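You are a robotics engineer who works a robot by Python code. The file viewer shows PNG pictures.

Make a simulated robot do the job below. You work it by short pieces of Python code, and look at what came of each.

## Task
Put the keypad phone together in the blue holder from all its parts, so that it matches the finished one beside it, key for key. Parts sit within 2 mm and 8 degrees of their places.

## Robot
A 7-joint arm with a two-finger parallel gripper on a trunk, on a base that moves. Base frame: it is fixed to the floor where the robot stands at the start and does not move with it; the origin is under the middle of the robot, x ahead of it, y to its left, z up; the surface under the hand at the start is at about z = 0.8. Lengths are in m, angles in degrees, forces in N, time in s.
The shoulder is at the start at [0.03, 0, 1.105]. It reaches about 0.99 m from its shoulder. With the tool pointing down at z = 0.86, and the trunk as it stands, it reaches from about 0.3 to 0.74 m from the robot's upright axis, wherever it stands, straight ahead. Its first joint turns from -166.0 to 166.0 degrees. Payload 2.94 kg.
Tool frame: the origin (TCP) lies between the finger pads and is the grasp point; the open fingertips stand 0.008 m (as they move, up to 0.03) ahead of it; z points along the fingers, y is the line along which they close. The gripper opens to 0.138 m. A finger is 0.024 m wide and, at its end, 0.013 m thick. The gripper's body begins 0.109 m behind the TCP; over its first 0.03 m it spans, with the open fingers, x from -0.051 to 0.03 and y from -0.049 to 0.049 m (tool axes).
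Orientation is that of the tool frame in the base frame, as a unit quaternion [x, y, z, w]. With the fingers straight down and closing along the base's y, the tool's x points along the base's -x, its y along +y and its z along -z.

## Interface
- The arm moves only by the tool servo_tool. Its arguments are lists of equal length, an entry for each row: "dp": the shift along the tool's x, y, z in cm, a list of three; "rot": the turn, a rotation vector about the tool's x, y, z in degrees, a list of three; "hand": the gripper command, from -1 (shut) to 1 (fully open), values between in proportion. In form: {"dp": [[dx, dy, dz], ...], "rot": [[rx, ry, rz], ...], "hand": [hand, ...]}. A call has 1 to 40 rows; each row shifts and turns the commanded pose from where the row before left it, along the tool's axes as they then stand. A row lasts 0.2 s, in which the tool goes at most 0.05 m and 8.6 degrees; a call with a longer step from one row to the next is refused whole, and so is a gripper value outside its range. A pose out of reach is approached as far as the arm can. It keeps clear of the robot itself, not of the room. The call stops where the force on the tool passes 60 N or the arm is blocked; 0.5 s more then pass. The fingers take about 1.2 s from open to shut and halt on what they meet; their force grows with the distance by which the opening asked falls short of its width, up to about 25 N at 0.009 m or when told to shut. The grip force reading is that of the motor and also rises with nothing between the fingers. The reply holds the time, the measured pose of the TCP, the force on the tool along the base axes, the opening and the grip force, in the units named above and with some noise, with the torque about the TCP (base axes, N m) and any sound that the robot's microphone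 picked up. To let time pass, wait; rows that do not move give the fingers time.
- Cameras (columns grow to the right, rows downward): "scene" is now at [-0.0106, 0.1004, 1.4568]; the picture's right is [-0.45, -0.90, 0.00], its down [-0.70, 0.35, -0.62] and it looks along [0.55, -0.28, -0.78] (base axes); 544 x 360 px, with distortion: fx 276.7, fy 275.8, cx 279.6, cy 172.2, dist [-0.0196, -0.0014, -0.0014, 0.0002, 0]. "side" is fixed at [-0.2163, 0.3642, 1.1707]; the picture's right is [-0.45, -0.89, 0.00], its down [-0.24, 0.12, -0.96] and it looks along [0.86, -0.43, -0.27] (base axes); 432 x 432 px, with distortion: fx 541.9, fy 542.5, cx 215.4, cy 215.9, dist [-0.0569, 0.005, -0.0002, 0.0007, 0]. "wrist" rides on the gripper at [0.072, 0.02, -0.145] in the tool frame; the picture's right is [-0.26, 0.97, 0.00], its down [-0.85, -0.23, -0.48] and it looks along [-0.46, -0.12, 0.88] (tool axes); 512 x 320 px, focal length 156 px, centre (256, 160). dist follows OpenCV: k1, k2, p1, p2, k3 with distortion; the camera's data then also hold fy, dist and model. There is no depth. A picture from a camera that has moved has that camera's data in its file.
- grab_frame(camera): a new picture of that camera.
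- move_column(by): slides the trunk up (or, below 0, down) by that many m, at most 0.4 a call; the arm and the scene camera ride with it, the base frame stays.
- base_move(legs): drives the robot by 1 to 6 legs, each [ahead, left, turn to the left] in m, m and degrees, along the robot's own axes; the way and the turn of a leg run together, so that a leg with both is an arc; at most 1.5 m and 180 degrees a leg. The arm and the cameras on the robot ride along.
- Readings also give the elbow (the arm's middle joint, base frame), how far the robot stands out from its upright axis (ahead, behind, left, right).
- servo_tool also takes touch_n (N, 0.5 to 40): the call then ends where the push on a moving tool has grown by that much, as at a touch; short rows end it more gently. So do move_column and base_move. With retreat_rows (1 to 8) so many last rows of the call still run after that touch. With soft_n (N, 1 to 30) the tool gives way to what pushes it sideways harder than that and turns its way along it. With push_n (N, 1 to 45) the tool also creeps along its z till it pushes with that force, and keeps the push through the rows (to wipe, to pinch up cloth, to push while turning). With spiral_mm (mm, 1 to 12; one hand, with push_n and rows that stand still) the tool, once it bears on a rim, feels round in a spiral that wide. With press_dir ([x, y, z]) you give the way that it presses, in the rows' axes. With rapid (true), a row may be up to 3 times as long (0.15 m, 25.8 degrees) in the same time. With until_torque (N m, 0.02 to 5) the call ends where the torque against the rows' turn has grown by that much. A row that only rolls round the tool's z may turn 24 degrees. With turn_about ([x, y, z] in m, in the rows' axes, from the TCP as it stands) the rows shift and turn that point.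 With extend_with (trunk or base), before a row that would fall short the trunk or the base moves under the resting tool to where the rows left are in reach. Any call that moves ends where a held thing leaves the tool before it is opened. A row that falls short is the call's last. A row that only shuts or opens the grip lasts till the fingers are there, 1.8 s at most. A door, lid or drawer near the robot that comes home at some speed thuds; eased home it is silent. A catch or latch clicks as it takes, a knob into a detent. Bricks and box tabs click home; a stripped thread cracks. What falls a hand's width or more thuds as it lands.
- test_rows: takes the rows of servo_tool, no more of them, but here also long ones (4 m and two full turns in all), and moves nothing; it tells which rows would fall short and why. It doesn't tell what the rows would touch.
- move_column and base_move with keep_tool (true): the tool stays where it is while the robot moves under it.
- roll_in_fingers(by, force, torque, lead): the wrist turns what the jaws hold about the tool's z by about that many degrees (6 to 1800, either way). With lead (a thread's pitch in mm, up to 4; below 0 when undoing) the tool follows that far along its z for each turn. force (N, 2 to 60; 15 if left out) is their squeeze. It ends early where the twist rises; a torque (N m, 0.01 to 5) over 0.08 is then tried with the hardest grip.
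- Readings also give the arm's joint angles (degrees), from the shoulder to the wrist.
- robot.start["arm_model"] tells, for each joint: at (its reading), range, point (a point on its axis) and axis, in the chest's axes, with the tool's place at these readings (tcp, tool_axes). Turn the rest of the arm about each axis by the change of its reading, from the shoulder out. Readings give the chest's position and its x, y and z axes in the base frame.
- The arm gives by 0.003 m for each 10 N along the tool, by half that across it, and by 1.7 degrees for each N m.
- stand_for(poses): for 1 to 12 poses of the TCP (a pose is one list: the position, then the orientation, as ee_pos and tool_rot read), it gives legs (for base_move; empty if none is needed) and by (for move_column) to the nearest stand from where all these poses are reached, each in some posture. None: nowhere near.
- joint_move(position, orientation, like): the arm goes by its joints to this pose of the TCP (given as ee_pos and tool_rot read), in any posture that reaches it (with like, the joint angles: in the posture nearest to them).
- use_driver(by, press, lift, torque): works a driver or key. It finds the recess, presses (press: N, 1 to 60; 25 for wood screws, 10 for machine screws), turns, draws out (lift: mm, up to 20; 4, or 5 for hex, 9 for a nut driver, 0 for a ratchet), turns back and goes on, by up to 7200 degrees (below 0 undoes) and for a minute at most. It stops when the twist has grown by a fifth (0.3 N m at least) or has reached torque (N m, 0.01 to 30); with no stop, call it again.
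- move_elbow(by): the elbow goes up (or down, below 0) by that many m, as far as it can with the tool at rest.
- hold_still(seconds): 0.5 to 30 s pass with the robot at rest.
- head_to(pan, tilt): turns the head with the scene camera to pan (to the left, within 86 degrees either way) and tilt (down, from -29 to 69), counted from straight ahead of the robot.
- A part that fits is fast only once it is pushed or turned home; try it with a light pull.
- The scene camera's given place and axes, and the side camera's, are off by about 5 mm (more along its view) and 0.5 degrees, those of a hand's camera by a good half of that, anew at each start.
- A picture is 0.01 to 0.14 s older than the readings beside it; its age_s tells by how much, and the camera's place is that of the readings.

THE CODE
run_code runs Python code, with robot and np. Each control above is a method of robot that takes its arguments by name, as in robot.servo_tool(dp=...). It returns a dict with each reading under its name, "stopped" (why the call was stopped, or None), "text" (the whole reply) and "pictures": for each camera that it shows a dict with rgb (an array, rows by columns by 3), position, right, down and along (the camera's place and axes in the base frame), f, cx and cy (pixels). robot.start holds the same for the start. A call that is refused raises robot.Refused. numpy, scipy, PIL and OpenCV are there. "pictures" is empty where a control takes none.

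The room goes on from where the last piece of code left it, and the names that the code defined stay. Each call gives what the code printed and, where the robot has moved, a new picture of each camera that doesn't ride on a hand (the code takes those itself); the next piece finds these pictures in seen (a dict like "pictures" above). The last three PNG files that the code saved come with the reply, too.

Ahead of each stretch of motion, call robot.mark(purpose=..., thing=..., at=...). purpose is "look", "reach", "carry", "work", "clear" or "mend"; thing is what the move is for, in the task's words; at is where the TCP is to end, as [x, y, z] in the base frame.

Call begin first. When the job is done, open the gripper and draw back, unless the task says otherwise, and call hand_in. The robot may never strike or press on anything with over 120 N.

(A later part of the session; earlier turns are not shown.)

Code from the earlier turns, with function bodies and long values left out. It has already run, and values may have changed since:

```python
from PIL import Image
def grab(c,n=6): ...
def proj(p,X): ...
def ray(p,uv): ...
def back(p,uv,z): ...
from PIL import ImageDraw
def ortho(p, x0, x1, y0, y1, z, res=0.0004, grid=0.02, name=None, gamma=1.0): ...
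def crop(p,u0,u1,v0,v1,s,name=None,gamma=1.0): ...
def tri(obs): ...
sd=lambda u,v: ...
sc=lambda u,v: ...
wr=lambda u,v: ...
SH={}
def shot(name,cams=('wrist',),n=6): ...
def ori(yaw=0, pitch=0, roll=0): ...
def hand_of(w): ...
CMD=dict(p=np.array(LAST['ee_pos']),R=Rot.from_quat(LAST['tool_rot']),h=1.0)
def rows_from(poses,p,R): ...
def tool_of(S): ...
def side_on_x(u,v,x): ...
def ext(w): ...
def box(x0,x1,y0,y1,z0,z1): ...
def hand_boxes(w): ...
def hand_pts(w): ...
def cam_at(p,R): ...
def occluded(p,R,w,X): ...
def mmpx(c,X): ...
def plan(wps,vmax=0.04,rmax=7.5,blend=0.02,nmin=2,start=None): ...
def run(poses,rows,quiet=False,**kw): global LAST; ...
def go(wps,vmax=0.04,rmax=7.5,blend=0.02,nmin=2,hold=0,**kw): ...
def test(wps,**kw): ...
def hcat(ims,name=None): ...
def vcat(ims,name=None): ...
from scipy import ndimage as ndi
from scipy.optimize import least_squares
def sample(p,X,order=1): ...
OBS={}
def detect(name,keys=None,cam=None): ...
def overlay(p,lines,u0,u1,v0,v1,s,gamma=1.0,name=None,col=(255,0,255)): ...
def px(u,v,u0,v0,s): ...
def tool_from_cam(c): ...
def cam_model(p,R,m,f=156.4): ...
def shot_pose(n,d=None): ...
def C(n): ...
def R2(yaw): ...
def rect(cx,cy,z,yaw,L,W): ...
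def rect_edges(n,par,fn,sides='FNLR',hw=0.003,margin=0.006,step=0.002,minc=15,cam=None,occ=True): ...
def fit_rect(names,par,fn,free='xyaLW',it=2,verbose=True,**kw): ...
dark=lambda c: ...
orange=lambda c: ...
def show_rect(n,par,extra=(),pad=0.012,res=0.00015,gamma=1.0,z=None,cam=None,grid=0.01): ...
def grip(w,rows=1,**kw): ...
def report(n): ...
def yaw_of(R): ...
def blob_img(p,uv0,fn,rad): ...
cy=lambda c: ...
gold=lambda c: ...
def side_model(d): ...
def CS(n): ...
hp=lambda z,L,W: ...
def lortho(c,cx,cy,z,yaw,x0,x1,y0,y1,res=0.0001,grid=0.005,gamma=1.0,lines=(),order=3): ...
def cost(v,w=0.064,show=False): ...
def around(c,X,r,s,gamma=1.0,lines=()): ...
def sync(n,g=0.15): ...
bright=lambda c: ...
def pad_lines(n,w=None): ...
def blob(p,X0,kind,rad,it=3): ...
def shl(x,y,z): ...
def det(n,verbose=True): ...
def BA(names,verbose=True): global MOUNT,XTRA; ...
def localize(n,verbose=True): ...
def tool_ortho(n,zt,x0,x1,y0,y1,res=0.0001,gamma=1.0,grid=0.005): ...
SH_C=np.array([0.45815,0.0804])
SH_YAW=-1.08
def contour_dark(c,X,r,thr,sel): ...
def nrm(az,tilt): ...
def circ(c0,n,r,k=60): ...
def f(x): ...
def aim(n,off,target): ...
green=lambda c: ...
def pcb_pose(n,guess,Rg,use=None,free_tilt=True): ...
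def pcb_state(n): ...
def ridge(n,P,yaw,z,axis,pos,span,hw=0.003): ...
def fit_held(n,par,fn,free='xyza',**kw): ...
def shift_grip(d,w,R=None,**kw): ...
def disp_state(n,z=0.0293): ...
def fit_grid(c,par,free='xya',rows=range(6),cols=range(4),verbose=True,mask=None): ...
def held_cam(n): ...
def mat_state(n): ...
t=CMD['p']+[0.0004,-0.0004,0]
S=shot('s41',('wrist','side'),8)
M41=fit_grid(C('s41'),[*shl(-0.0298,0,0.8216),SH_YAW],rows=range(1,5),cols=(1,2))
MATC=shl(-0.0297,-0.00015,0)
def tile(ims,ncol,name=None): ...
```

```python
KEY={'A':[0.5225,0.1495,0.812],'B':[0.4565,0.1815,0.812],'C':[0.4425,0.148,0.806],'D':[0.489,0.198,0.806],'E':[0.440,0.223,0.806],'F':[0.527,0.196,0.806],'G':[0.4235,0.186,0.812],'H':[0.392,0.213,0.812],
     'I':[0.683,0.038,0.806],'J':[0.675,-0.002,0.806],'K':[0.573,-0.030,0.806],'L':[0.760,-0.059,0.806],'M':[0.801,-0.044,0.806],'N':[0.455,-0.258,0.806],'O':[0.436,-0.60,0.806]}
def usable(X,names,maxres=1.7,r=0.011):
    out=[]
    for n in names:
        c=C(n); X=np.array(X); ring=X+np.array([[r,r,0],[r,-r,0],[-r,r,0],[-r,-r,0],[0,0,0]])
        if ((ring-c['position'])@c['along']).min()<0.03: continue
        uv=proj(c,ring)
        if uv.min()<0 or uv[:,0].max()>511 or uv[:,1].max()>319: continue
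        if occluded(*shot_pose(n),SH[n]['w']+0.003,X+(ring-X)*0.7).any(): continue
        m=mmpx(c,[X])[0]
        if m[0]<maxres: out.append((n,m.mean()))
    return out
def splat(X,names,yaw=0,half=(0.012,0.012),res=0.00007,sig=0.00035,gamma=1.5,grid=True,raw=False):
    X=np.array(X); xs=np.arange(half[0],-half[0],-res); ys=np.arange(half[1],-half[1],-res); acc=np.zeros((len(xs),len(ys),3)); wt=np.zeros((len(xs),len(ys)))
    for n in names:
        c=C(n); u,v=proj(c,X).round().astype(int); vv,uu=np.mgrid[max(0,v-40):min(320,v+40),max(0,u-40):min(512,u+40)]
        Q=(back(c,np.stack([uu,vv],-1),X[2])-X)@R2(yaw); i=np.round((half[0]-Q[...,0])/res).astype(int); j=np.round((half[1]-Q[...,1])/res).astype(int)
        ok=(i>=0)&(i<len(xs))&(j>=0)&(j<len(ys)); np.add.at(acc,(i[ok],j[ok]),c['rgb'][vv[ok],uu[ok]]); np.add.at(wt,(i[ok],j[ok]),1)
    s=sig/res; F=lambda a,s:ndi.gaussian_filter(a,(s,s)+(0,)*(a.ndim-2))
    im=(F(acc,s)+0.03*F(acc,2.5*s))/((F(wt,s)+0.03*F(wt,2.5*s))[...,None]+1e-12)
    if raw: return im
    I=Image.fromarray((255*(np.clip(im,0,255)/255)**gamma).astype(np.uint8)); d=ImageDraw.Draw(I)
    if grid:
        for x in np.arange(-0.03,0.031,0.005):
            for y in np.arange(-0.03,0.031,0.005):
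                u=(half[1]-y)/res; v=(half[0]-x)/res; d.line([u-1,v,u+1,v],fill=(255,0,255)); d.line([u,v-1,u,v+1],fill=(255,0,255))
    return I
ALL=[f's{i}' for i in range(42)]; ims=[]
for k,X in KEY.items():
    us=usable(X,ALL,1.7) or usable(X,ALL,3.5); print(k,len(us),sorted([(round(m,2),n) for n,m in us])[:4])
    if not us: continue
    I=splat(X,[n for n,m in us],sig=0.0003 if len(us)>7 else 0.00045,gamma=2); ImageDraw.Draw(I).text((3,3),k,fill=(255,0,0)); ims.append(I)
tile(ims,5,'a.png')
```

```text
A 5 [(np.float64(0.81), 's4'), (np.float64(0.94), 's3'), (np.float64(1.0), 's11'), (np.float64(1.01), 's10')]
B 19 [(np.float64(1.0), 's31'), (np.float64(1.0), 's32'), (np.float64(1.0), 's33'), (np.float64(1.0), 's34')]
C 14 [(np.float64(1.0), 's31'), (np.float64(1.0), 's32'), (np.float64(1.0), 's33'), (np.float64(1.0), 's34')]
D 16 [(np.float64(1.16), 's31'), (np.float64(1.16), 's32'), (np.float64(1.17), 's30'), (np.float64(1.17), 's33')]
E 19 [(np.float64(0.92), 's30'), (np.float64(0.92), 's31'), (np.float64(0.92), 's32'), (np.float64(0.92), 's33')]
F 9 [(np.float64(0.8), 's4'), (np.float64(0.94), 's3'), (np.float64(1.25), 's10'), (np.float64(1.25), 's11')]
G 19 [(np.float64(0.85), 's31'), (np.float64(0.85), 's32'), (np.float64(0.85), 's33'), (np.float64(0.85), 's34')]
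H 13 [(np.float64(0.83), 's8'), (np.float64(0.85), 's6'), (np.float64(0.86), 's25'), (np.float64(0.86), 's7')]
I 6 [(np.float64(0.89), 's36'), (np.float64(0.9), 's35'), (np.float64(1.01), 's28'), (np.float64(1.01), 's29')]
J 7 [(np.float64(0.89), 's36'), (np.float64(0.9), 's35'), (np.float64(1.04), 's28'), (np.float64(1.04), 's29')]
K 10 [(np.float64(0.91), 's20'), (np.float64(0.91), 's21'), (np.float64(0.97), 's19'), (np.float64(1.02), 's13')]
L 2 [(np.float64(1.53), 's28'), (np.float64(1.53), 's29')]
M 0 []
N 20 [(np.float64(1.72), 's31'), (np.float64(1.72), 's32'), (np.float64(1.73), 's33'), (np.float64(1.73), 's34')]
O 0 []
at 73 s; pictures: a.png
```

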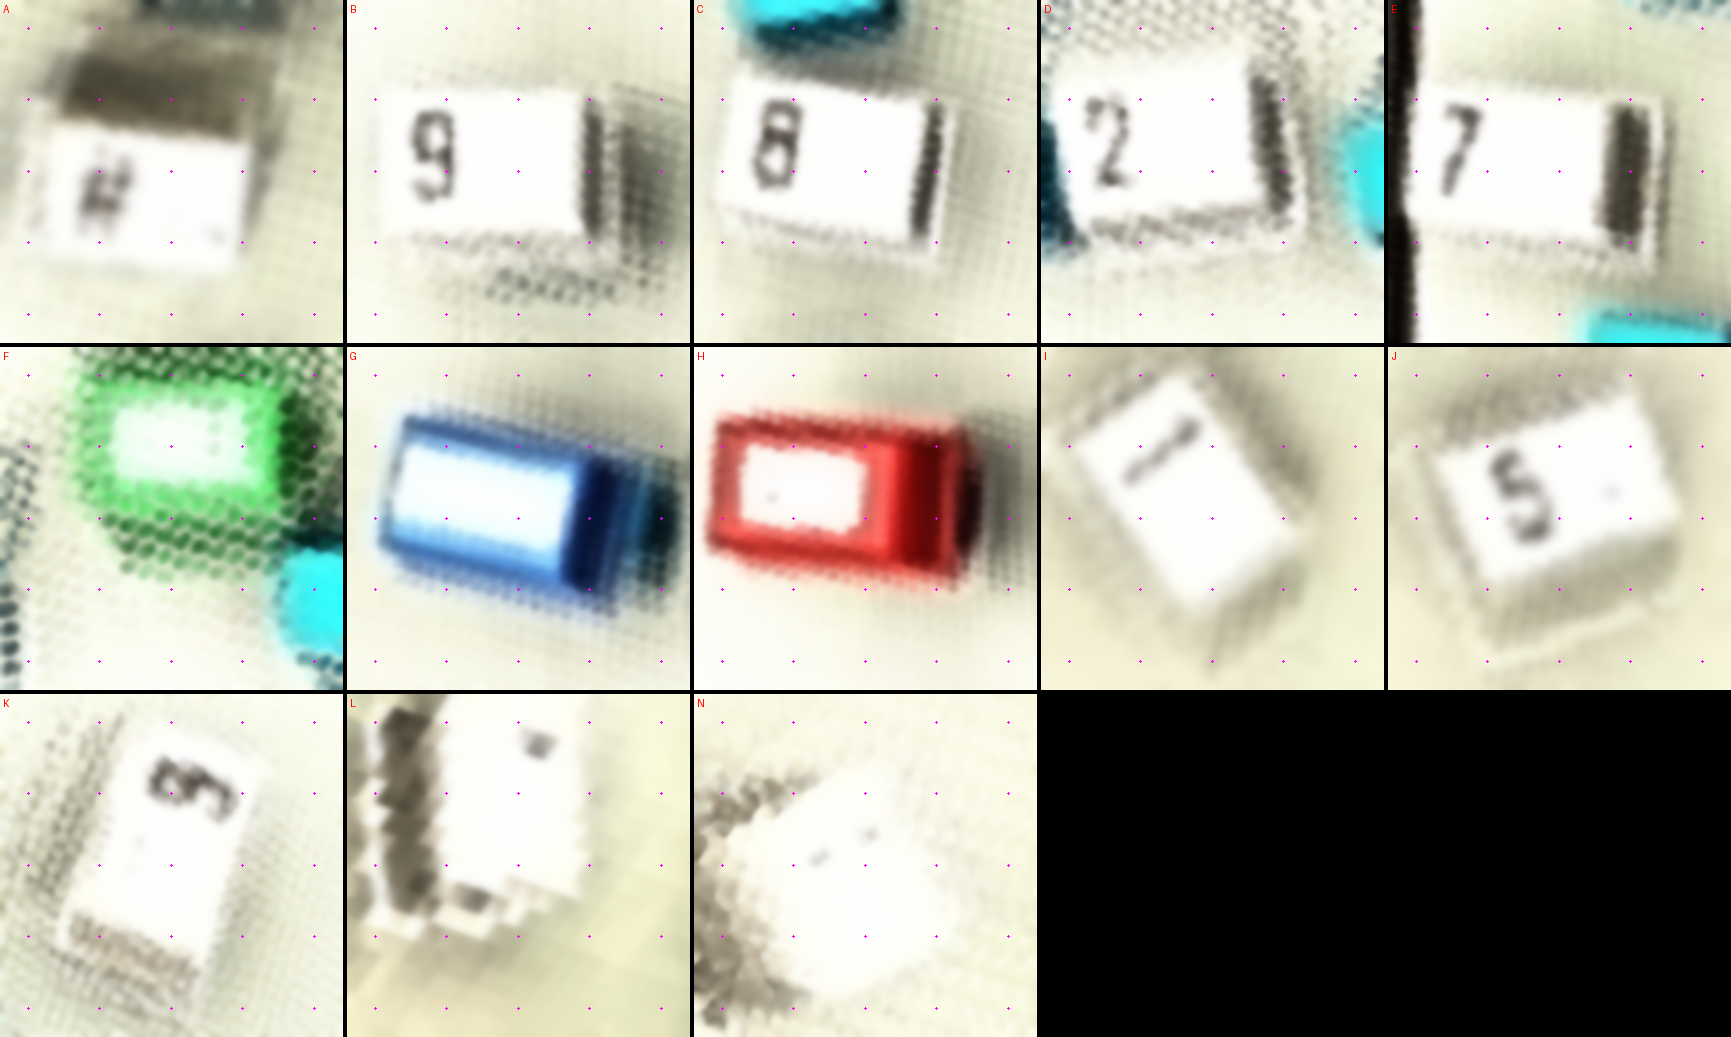

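```python
LAY=[['CALL','MENU','END'],['1','2','3'],['4','5','6'],['7','8','9'],['*','0','#']]
RC={LAY[r][c]:(r,c) for r in range(5) for c in range(3)}
PX,PY=0.012585,0.017
def cell_local(k): r,c=RC[k]; return np.array([(2-r)*PX,(1-c)*PY,0])
# pose of the finished phone's key field: make the 12 white keys' outlines coincide
c9=C('s9'); gx,gy=np.meshgrid(np.arange(0.0062,-0.00621,-0.0002),np.arange(0.0084,-0.00841,-0.0002),indexing='ij'); G=np.stack([gx,gy,0*gx],-1)
def patches(c,par,keys): return np.array([sample(c,par[:3]+(cell_local(k)+G)@R2(par[3]).T,3) for k in keys])
WK=[k for k in RC if RC[k][0]>0]
def edges_of(P):
    v=np.clip(P[...,1],0,255); rows=v[:,:,42:60].mean(2); cols=v[:,10:52,:].mean(1); out=[]
    for r_,c_ in zip(rows,cols):
        def cross(a,ax,rev):
            a=a[::-1] if rev else a; ax=ax[::-1] if rev else ax; i=np.argmax(a>170); return np.interp(170,[a[i-1],a[i]],[ax[i-1],ax[i]]) if i>0 else np.nan
        out.append([cross(r_,gx[:,0],True),cross(c_,gy[0],False)])
    return np.array(out)
MP=np.array([0.8335,0.0895,0.8165,-91.5])
for it in range(4):
    e0=edges_of(patches(c9,MP,WK)); 
    def f(x):
        q=MP.copy(); q[2]=x[0]; q[3]=x[1]; q[:2]=x[2:]
        A=back(c9,proj(c9,np.array([MP[:3]+R2(MP[3])@(cell_local(k)+[e[0],-0.002,0]) for k,e in zip(WK,np.nan_to_num(e0))])),q[2]); B=back(c9,proj(c9,np.array([MP[:3]+R2(MP[3])@(cell_local(k)+[0,e[1],0]) for k,e in zip(WK,np.nan_to_num(e0))])),q[2])
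        L=np.array([cell_local(k) for k in WK]); ra=((A-q[:3])@R2(q[3])-L)[:,0]+0.0046; rb=((B-q[:3])@R2(q[3])-L)[:,1]-0.0068
        return np.r_[ra[~np.isnan(e0[:,0])],rb[~np.isnan(e0[:,1])]]*1000
    s=least_squares(f,[MP[2],MP[3],MP[0],MP[1]],x_scale=[1e-3,1,1e-3,1e-3],loss='soft_l1',f_scale=0.2); MP=np.array([s.x[2],s.x[3],s.x[0],s.x[1]])
print(MP,np.abs(s.fun).round(2))
tile([lortho(c9,*(MP[:3]+R2(MP[3])@cell_local(k)),MP[3],-0.0075,0.0075,-0.011,0.0095,0.00005,grid=0.001*2,gamma=1.0) for k in['CALL','MENU','END','1','2','3','*','0','#']],3,'a.png')
```

```text
[  0.83412587   0.08928811   0.8160663  -91.4643574 ] [0.01 0.07 0.12 0.08 0.19 0.09 0.16 0.05 0.09 0.19 0.07 0.   0.01 0.05 0.04 0.06 0.07 0.04 0.06 0.04 0.01 0.1  0.06 0.08]
at 73 s; pictures: a.png
```

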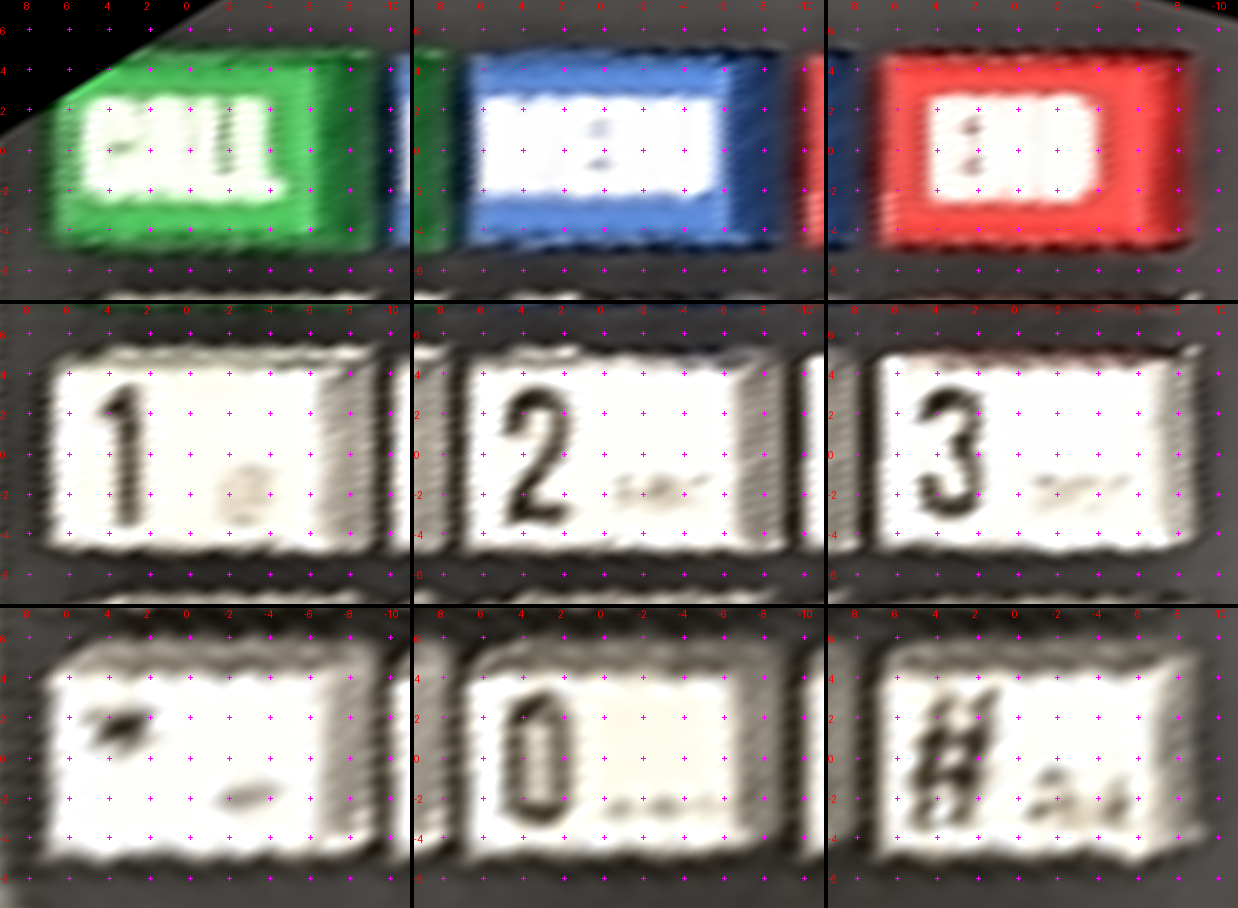

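```python
MP[:3]+=R2(MP[3])@[0.0001,0.00025,0]
TR=0.0001; tx=np.arange(-0.008,0.00801,TR); ty=np.arange(-0.01,0.01001,TR); TX,TY=np.meshgrid(tx,ty,indexing='ij'); TPL={}
for k in RC:
    P=sample(c9,MP[:3]+(cell_local(k)+np.stack([TX,TY,0*TX],-1))@R2(MP[3]).T,3)
    if RC[k][0]>0:
        T=np.clip((250-P[...,1])/200,0,1)*((np.abs(TX)<0.0038)&(TY<0.0056)&(TY>0.0003))
    else:
        ch=2 if k!='MENU' else 0; T=-np.clip((P[...,ch]-110)/130,0,1)*((np.abs(TX)<0.0034)&(np.abs(TY)<0.0062))
    TPL[k]=T
def key_px(c,X,yaw,k):
    u,v=proj(c,X).round().astype(int); vv,uu=np.mgrid[max(0,v-25):min(320,v+25),max(0,u-25):min(512,u+25)]; uv=np.stack([uu,vv],-1).reshape(-1,2)
    Q=(back(c,uv,X[2])-X)@R2(yaw)
    m=(np.abs(Q[:,0])<0.0039)&(Q[:,1]<0.0057)&(Q[:,1]>-0.001) if RC[k][0]>0 else (np.abs(Q[:,0])<0.0039)&(np.abs(Q[:,1])<0.0058)
    ch=1 if RC[k][0]>0 else (2 if k!='MENU' else 0)
    return uv[m],c['rgb'][uv[m,1],uv[m,0],ch]
def match_key(cams,k,X0,yaw0,free='xya',search=0.0012,verbose=True,sig=0.0001):
    """label template against one or more pictures; returns centre of the key's top, yaw, rms"""
    Tb=ndi.gaussian_filter(TPL[k],sig/TR); par=np.r_[X0,yaw0]; ix=['xyza'.index(ch) for ch in free]
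    def resid(q,PXS):
        R_=[]
        for c,(uv,val) in zip(cams,PXS):
            Q=(back(c,uv,q[2])-q[:3])@R2(q[3]); t=ndi.map_coordinates(Tb,[(Q[:,0]-tx[0])/TR,(Q[:,1]-ty[0])/TR],order=1)
            best=None
            for th in((0,0.15,0.3,0.45) if RC[k][0]>0 else (0,)):
                tt=np.clip(t-th,0,None) if th else t
                A=np.stack([np.ones_like(tt),-tt],1); b=np.linalg.lstsq(A,val,rcond=None)[0]
                if b[1]<0: b=np.array([val.mean(),0])
                r=A@b-val
                if best is None or r@r<best@best: best=r
            R_.append(best/max(val.std(),8))
        return np.concatenate(R_)
    for it in range(2):
        PXS=[key_px(c,par[:3],par[3],k) for c in cams]
        if it==0 and search:
            best=None; g=np.arange(-search,search+1e-9,0.0004)
            for dx in(g if 'x' in free else [0]):
                for dy in(g if 'y' in free else [0]):
                    q=par+[dx,dy,0,0]; r=resid(q,[key_px(c,q[:3],q[3],k) for c in cams[:3]]); e=np.mean(r**2)
                    if best is None or e<best[0]: best=(e,q)
            par=best[1]; PXS=[key_px(c,par[:3],par[3],k) for c in cams]
        def f(x): q=par.copy(); q[ix]=x; return resid(q,PXS)
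        sc=np.array([1e-3,1e-3,1e-3,5])[ix]; s=least_squares(lambda y:f(par[ix]+y*sc),np.zeros(len(ix)),method='lm',diff_step=None,x_scale=1.0,max_nfev=60); par[ix]=par[ix]+s.x*sc
    e=float(np.sqrt(np.mean(s.fun**2)))
    if verbose: print(k,(par[:3]*1000).round(2),'yaw',par[3].round(1),'rms',round(e,2),'views',len(cams))
    return par,e
INIT={'#':('A',[-0.0024,0.001],-6),'9':('B',[0.001,0.0025],0),'8':('C',[0.0012,0.003],-8),'2':('D',[0.0018,0.001],8),'7':('E',[0.0012,0.0035],-5),'CALL':('F',[0.005,0.0005],0),'MENU':('G',[0.0012,0.0025],-12),'END':('H',[0.002,0.004],-4),'1':('I',[0.002,0.0015],-53),'5':('J',[0.0023,0.0003],22),'6':('K',[0.0025,-0.0003],-108)}
KP={}
for k,(L,d,yaw) in INIT.items():
    X=np.array(KEY[L])+[*d,0]; us=sorted(usable(X,ALL,1.5,0.009),key=lambda u:u[1]); names=[n for n,m in us]
    names=names[::max(1,len(names)//8)]
    KP[k]=match_key([C(n) for n in names],k,X,yaw,free='xyza')[0]
```

```text
# [521.04 151.15 812.43] yaw -5.1 rms 0.62 views 5
9 [457.69 184.23 812.42] yaw 0.8 rms 0.42 views 14
8 [444.27 151.15 805.39] yaw -9.1 rms 0.42 views 14
2 [492.  197.8 806. ] yaw 8.0 rms 0.03 views 6
7 [441.46 227.3  805.37] yaw -4.5 rms 0.33 views 10
CALL [533.51 195.29 812.96] yaw 0.8 rms 0.53 views 2
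MENU [424.72 188.26 812.63] yaw -12.1 rms 0.43 views 10
END [393.95 216.75 813.04] yaw -5.2 rms 0.37 views 13
1 [685.29  39.74 805.57] yaw -53.9 rms 0.38 views 4
5 [677.69  -2.32 805.97] yaw 19.7 rms 0.42 views 6
6 [575.59 -30.41 805.65] yaw -112.5 rms 0.61 views 9
at 73 s; pictures: none, as the robot has not moved
```

```python
def key_px(c,X,yaw,k,grow=0):
    u,v=proj(c,X).round().astype(int); vv,uu=np.mgrid[max(0,v-25):min(320,v+25),max(0,u-25):min(512,u+25)]; uv=np.stack([uu,vv],-1).reshape(-1,2)
    Q=(back(c,uv,X[2])-X)@R2(yaw)
    m=(np.abs(Q[:,0])<0.0039)&(Q[:,1]<0.0057)&(Q[:,1]>-0.001) if RC[k][0]>0 else (np.abs(Q[:,0])<0.0039)&(np.abs(Q[:,1])<0.0058)
    ch=1 if RC[k][0]>0 else (2 if k!='MENU' else 0)
    return uv[m],c['rgb'][uv[m,1],uv[m,0],ch]
def match_key(cams,k,X0,yaw0,free='xya',search=0.0012,verbose=True,sig=0.0001):
    Tb=ndi.gaussian_filter(TPL[k],sig/TR); par=np.r_[X0,yaw0].astype(float); ix=['xyza'.index(ch) for ch in free]
    def resid(q,PXS):
        R_=[]
        for c,(uv,val) in zip(cams,PXS):
            Q=(back(c,uv,q[2])-q[:3])@R2(q[3]); t=ndi.map_coordinates(Tb,[(Q[:,0]-tx[0])/TR,(Q[:,1]-ty[0])/TR],order=1)
            best=None
            for th in((0,0.15,0.3,0.45) if RC[k][0]>0 else (0,)):
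                tt=np.clip(t-th,0,None) if th else t
                A=np.stack([np.ones_like(tt),-tt],1); b=np.linalg.lstsq(A,val,rcond=None)[0]
                if b[1]<0: b=np.array([val.mean(),0])
                r=A@b-val
                if best is None or r@r<best@best: best=r
            R_.append(best/(val.std()+0.01))
        return np.concatenate(R_)
    for it in range(2):
        if it==0 and search:
            best=None; g=np.arange(-search,search+1e-9,0.0003)
            for dx in(g if 'x' in free else [0]):
                for dy in(g if 'y' in free else [0]):
                    q=par+[dx,dy,0,0]; r=resid(q,[key_px(c,q[:3],q[3],k) for c in cams[:3]]); e=np.mean(r**2)
                    if best is None or e<best[0]: best=(e,q)
            par=best[1]
        PXS=[key_px(c,par[:3],par[3],k) for c in cams]
        def f(x): q=par.copy(); q[ix]=x; return resid(q,PXS)
        sc=np.array([1e-3,1e-3,1e-3,5])[ix]; s=least_squares(lambda y:f(par[ix]+(y-10)*sc),np.full(len(ix),10.),diff_step=0.003,max_nfev=30); par[ix]=par[ix]+(s.x-10)*sc
    e=float(np.sqrt(np.mean(s.fun**2)))
    if verbose: print(k,(par[:3]*1000).round(2),'yaw',par[3].round(1),'rms',round(e,2),'views',len(cams))
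    return par,e
KP['2']=match_key([C(n) for n in('s5','s6','s7','s8','s24','s25','s30','s31','s37','s38')],'2',[0.4908,0.1990,0.8055],8,search=0.0009)[0]
KP['CALL']=match_key([C(n) for n in('s3','s4','s10','s11')],'CALL',[0.532,0.1965,0.8055],0)[0]
near=[n for n in('s2','s5','s6','s7','s8','s24','s25','s27','s30','s31','s34','s37','s38')]
def key_lines(k,par=None):
    q=KP[k] if par is None else par
    return [rect(q[0],q[1],q[2],q[3],0.0086,0.0128),rect(q[0],q[1],q[2]-0.0060,q[3],0.0114,0.0158)]
X0=np.array([0.485,0.188,0.8057]); res=0.0001
I=splat(X0,['s2','s30','s31','s32','s33','s34','s5','s6','s7','s8'][1:6]+['s2'],half=(0.068,0.068),res=res,sig=0.0004,gamma=1.3,grid=False) if False else None
hcat([lortho(C(n),0,0,0.8057,0,0.415,0.545,0.118,0.24,0.00014,grid=0.01,gamma=1.3,lines=sum([key_lines(k) for k in('8','7','2','CALL')],[])) for n in('s31','s2')],'a.png')
```

```text
2 [491.64 197.83 805.5 ] yaw 8.1 rms 0.95 views 10
CALL [532.31 195.07 805.5 ] yaw -0.2 rms 0.54 views 4
at 73 s; pictures: a.png
```

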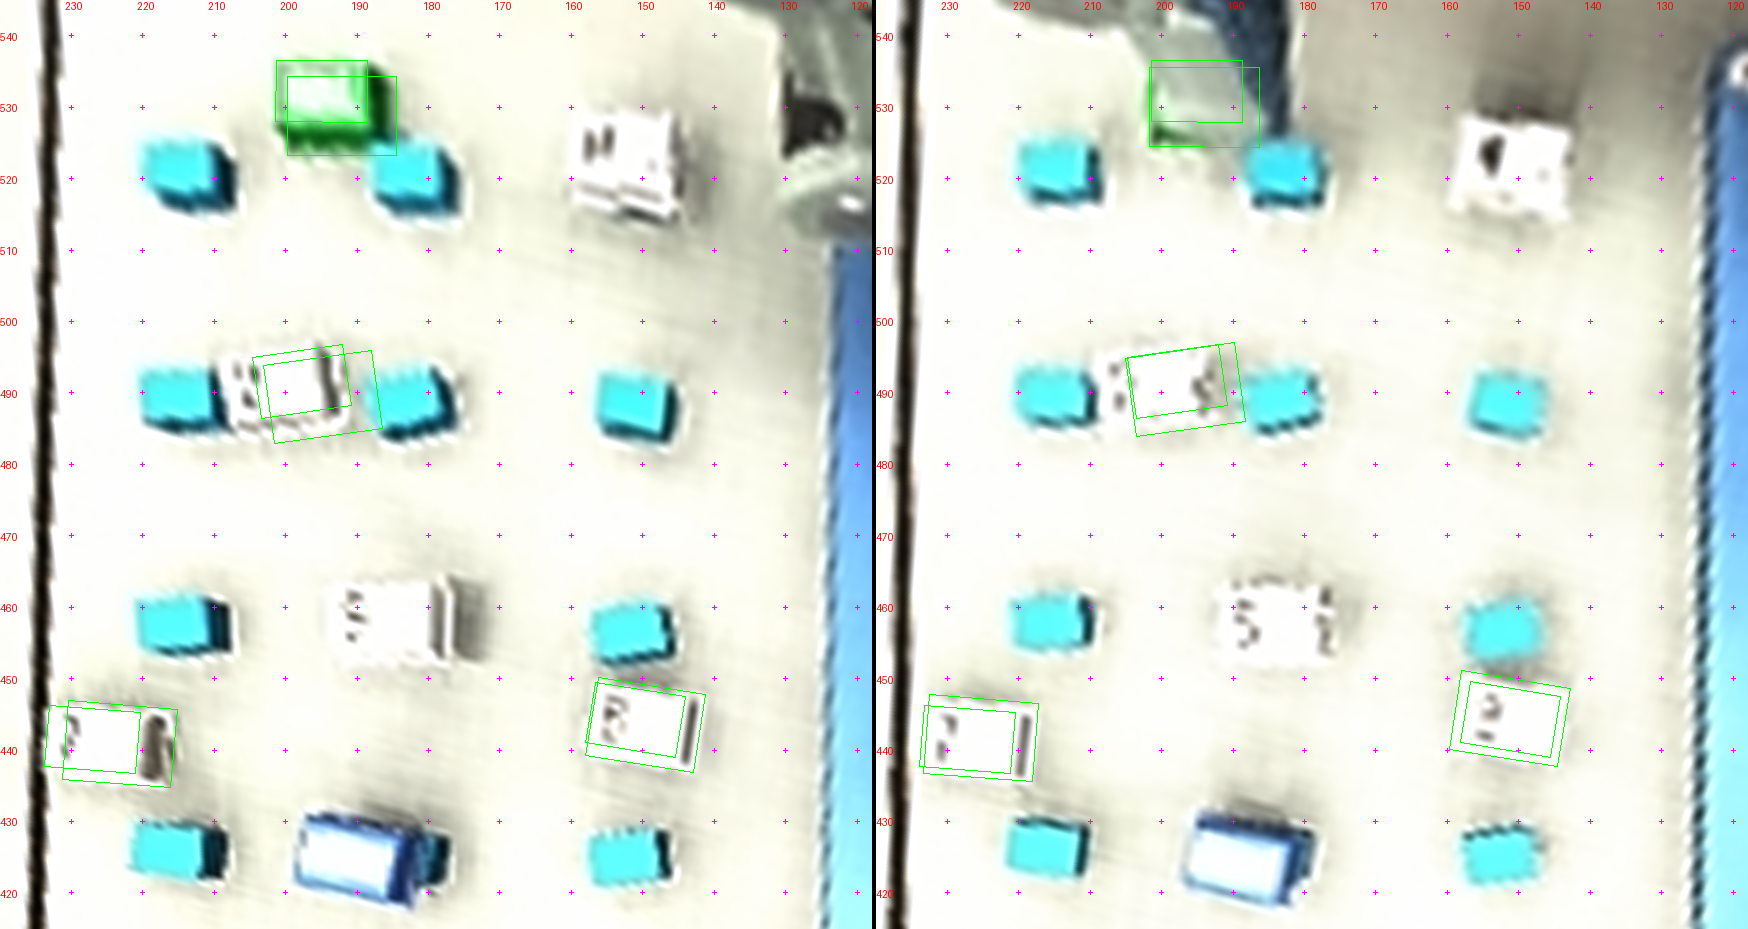

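```python
KP['2']=match_key([C(n) for n in('s5','s6','s7','s8','s24','s25','s30','s31','s37','s38')],'2',[0.4908,0.2020,0.8055],8,search=0.0009)[0]
KH=0.0065; SEAT=0.8209; KW={'x':0.0098,'y':0.0140}
def cell(k): return np.r_[MATC[:2],0]+R2(SH_YAW)@cell_local(k)
GR={}
def grasp_pose(k,rel,off,overlap,par=None):
    """rel: tool yaw minus key yaw (0/180 = across the width, +-90 = fore and aft); off: finger centre from key centre, key frame"""
    q=KP[k] if par is None else par; w=KW['y' if rel%180==0 else 'x']
    p=q[:3]+R2(q[3])@[off[0],off[1],0]; p[2]=q[2]-overlap+ext(w)+0.0002
    GR[k]=dict(rel=rel,off=off,overlap=overlap,w=w); return p,ori(q[3]+rel)
NS=[42]
def snap(cams=('wrist',),n=8,verbose=False):
    name=f's{NS[0]}'; NS[0]+=1; shot(name,cams,n); det(name,verbose); return name
def sag(p): return np.array([0,0,-0.003*(np.hypot(p[0]-0.1,p[1]+0.07)-np.hypot(CMD['p'][0]-0.1,CMD['p'][1]+0.07))])
def finger_lines(n,w=None):
    w=SH[n]['w'] if w is None else w; p,R=shot_pose(n); e=ext(w)
    return [p+R.apply([[0.012,s*w/2,e],[0.012,s*(w/2+0.0138),e],[-0.012,s*(w/2+0.0138),e],[-0.012,s*w/2,e],[0.012,s*w/2,e]]) for s in(1,-1)]
sync('s41',0)
g,Rg=grasp_pose('7',90,(0,0.009),0.0033); print(g)
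robot.mark(purpose='reach',thing='key 7',at=g.tolist())
go([(CMD['p']+[0,0,0.018],None,None),(g+[0,0,0.032],Rg,hand_of(0.0165)),(g+[0,0,0.008],Rg,None)],blend=0.012,vmax=0.025,rmax=8)
n=snap(('wrist','side'),verbose=True); print(list(OBS[n]))
match_key([C(n)],'7',KP['7'][:3],KP['7'][3],free='xy')
hcat([lortho(C(n),*KP['7'][:2],0.8055,0,-0.025,0.025,-0.025,0.025,0.00007,gamma=1.3,lines=key_lines('7')),around(CS(n),KP['7'][:3],32,11)],'a.png')
```

```text
2 [491.9  202.36 805.5 ] yaw 9.9 rms 0.55 views 10
sync [ 0.47 -0.01  0.01] [-0.01  0.12 -0.03]
[0.44216403 0.23627354 0.8306712 ]
t=76.1 rows=15 ee=[0.4421, 0.2352, 0.8383] err_mm=[-0.1 -1.1 -0.4] err_deg=[-0.1  -0.4  -0.14] F=[0.2, 0.4, -0.4] T=[0.0, -0.01, -0.01] w=0.0165 gf=0.1 stop=None joints allow a turn about the tool's z of: [270.0, -180.0]
   q [-26.8, 34.4, 21.6, 115.6, -22.6, 33.7, -21.5] chest [0.1004, -0.0703, 1.1044]
loc s42 10 med px 0.05 [-0.57 -0.59 -1.09] [ 0.01 -0.11  0.05]
s42 vision [441.73 236.44 837.87] [-0.48 -0.17 85.35] | cam reading [442.3  237.03 838.96] [-0.41 -0.07 85.3 ] | ee [442.1 235.2 838.3] [-0.38 -0.25 85.38]
['st01', 'st02', 'st12', 'st22', 'st30', 'st31', 'st32', 'st40', 'st41', 'stSp']
7 [441.41 227.34 805.37] yaw -4.5 rms 0.32 views 1
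at 76 s; pictures: scene, side, a.png
```

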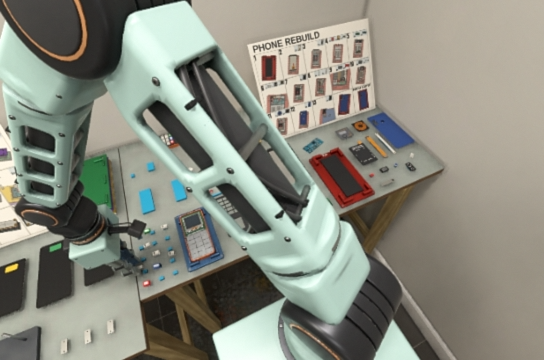

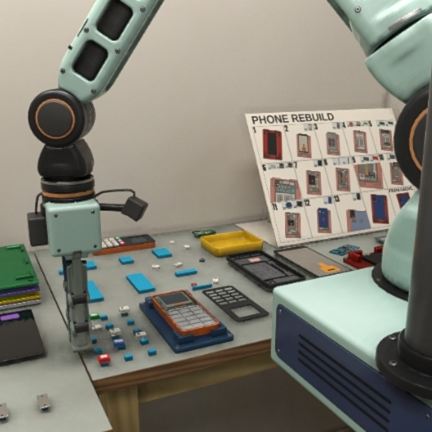

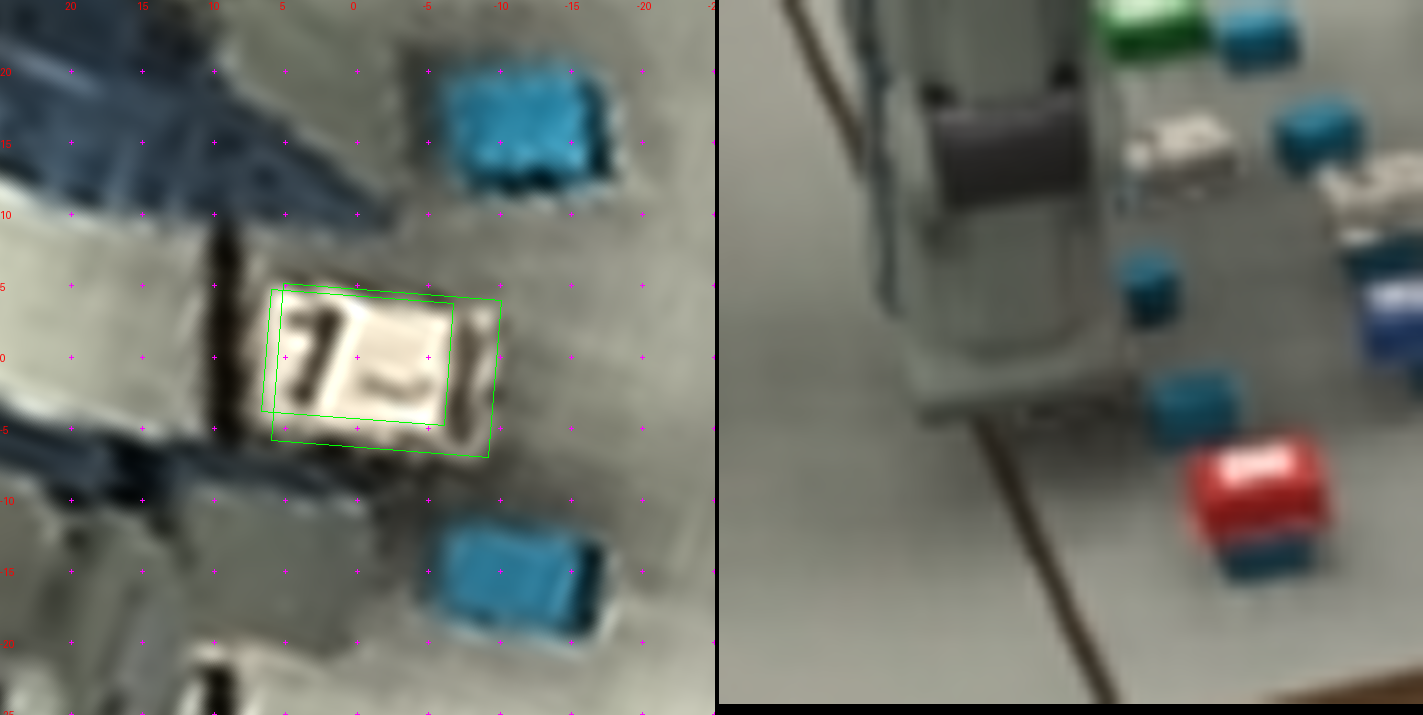

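```python
c=C('s42')
overlay(c,key_lines('7')+finger_lines('s42'),0,512,0,320,2.5,gamma=1.6).save('a.png')
report('s42')
```

```text
s42 vision [441.73 236.44 837.87] [-0.48 -0.17 85.35] | cam reading [442.3  237.03 838.96] [-0.41 -0.07 85.3 ] | ee [442.1 235.2 838.3] [-0.38 -0.25 85.38]
at 76 s; pictures: a.png
```

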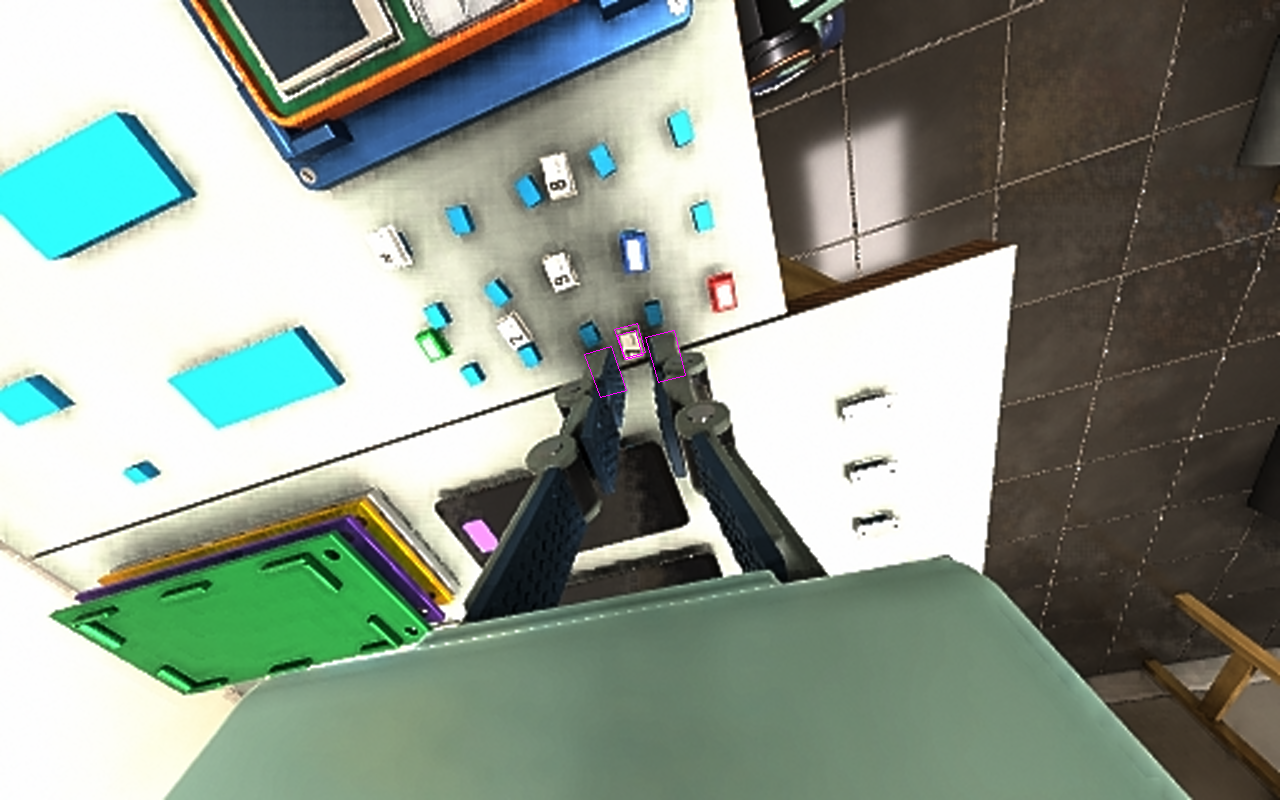

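```python
sync('s42')
robot.mark(purpose='reach',thing='key 7',at=g.tolist())
r=go([(g,Rg,None)],vmax=0.005,touch_n=3,quiet=True)
n=snap(verbose=True)
overlay(C(n),key_lines('7')+finger_lines(n),200,310,95,185,10,gamma=1.3).save('a.png')
```

```text
sync [-0.44  0.17 -0.8 ] [-0.22 -0.41 -0.17]
t=77.2 rows=4 ee=[0.4426, 0.2368, 0.8306] err_mm=[ 0.4  0.5 -0.1] err_deg=[-0.1  -0.4  -0.14] F=[0.1, -0.3, -0.2] T=[0.02, 0.01, 0.0] w=0.0165 gf=0.0 stop=None joints allow a turn about the tool's z of: [270.0, -180.0]
loc s43 10 med px 0.08 [-0.26 -0.98 -0.49] [ 0.   -0.14  0.06]
s43 vision [442.19 235.93 830.44] [-0.54 -0.27 85.37] | cam reading [442.45 236.91 830.93] [-0.44 -0.15 85.32] | ee [442.6 236.8 830.6] [-0.38 -0.25 85.38]
at 77 s; pictures: scene, side, a.png
```

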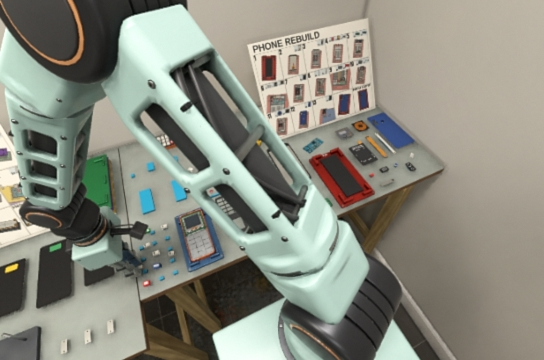

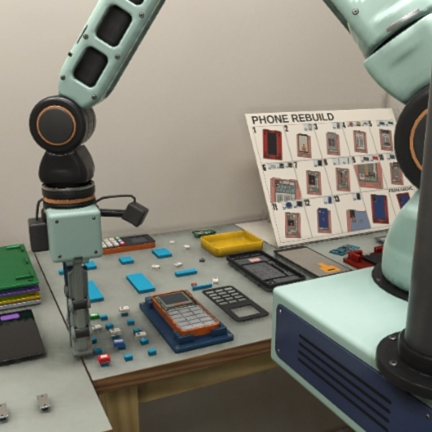

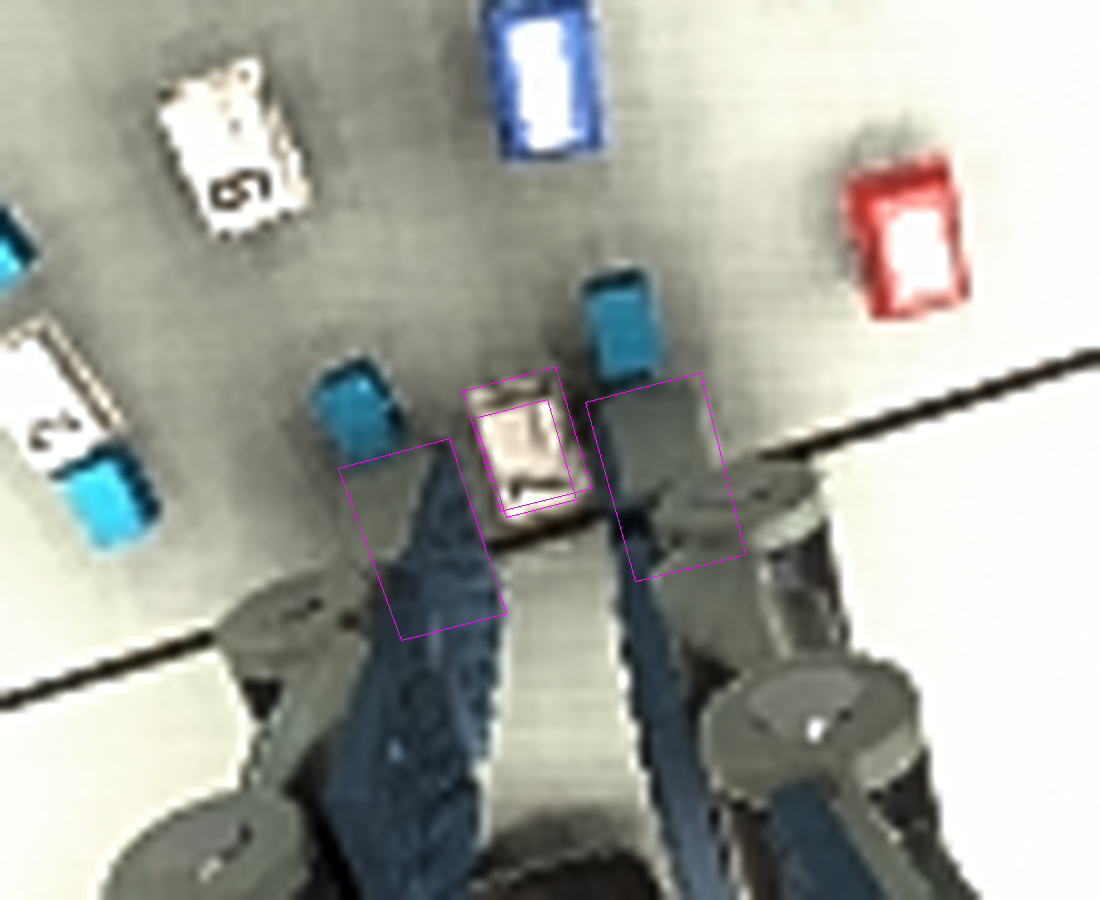

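```python
r=grip(0.005,rows=2)
n=snap(verbose=True)
overlay(C(n),key_lines('7')+finger_lines(n),200,310,95,185,10,gamma=1.3).save('a.png')
par,e=match_key([C(n)],'7',KP['7'][:3],KP['7'][3])
p,R=shot_pose(n); print('in tool',(R.inv().apply(par[:3]-p)*1000).round(2))
```

```text
t=78.2 rows=2 ee=[0.4428, 0.2355, 0.8315] err_mm=[ 0.6 -0.8  0.8] err_deg=[ 0.  -0.  -0.3] F=[0.6, -0.3, 2.3] T=[-0.01, 0.04, -0.01] w=0.0089 gf=9.0 stop=None mean force: [-0.23, 0.02, 1.15] joints allow a turn about the tool's z of: [270.0, -180.0]
loc s44 10 med px 0.06 [-1.54 -1.26 -0.8 ] [ 0.   -0.13  0.02]
s44 vision [442.35 236.   831.37] [-0.23 -0.15 85.33] | cam reading [443.89 237.25 832.17] [-0.13 -0.04 85.3 ] | ee [442.8 235.5 831.5] [ 0.    0.   85.22]
7 [441.34 227.93 805.37] yaw -6.9 rms 0.59 views 1
in tool [ 8.11  0.46 26.01]
at 78 s; pictures: scene, side, a.png
```

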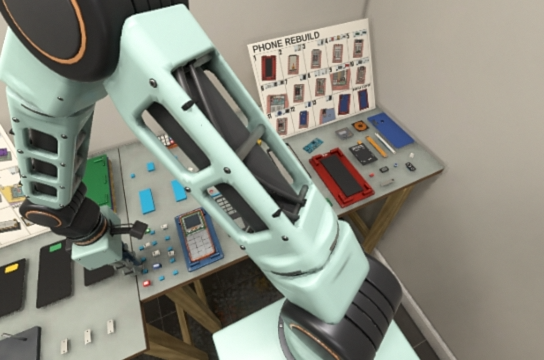

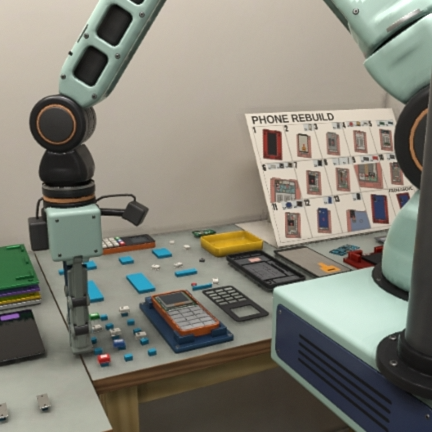

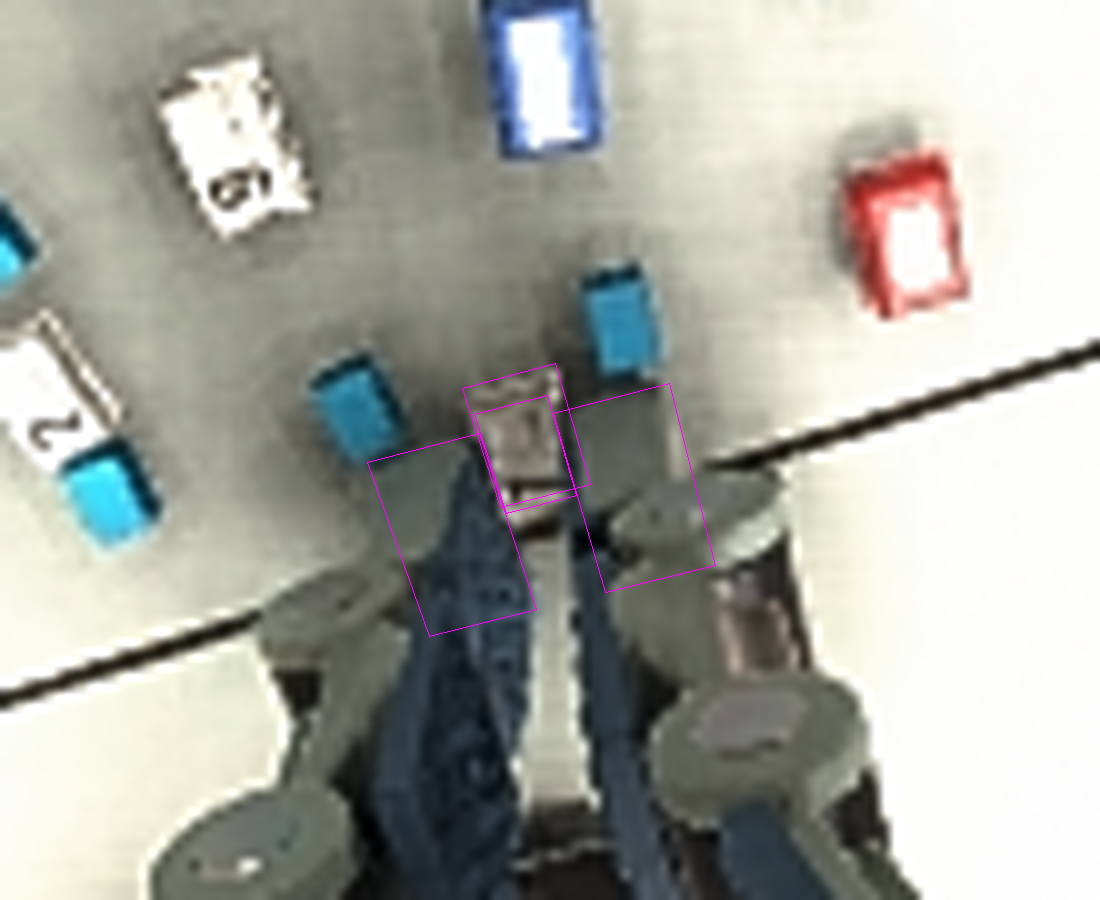

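```python
HELD={'7':np.array([0.0085,0.0,0.0260])}
def place_pose(k,off,rel,dz=0.0):
    R=ori(SH_YAW+rel); top=cell(k)+[0,0,SEAT+KH+dz]; return top-R.apply(off),R
pp,Rp=place_pose('7',HELD['7'],90,0.003)
print(pp)
robot.mark(purpose='carry',thing='key 7',at=(pp-[0,0,0.003]).tolist())
p0=CMD['p'].copy()
r=go([(p0+[0,0,0.038],None,None),(pp+[0,0,0.014],Rp,None),(pp+sag(pp),Rp,None)],vmax=0.03,blend=0.015,quiet=True)
n=snap(verbose=True)
def grid_lines(z=None):
    z=SEAT+0.0008 if z is None else z
    L=[]
    for i in range(6): L.append(np.array([MATC[0],MATC[1],z])+np.array([[(i-2.5)*PX,1.5*PY,0],[(i-2.5)*PX,-1.5*PY,0]])@R2(SH_YAW).T)
    for j in range(4): L.append(np.array([MATC[0],MATC[1],z])+np.array([[2.5*PX,(j-1.5)*PY,0],[-2.5*PX,(j-1.5)*PY,0]])@R2(SH_YAW).T)
    return L
crop(C(n),190,320,60,185,9,gamma=1.1).save('a.png')
overlay(C(n),grid_lines()+finger_lines(n),190,320,60,185,9,gamma=1.1).save('b.png')
```

```text
[0.41635032 0.1065425  0.8564    ]
t=80.3 rows=9 ee=[0.4181, 0.1061, 0.8556] err_mm=[ 1.7 -0.4 -1.1] err_deg=[-0.16  0.   -0.38] F=[0.2, -0.3, 0.9] T=[0.03, -0.01, -0.04] w=0.0089 gf=8.6 stop=None joints allow a turn about the tool's z of: [290.0, -180.0]
loc s45 19 med px 0.06 [-1.72  0.04  0.12] [0.01 0.01 0.06]
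s45 vision [416.76 105.66 856.55] [-0.22  0.14 88.52] | cam reading [418.49 105.62 856.43] [-0.24  0.14 88.46] | ee [418.1 106.1 855.6] [-0.13  0.13 88.54]
at 80 s; pictures: scene, side, a.png, b.png
```

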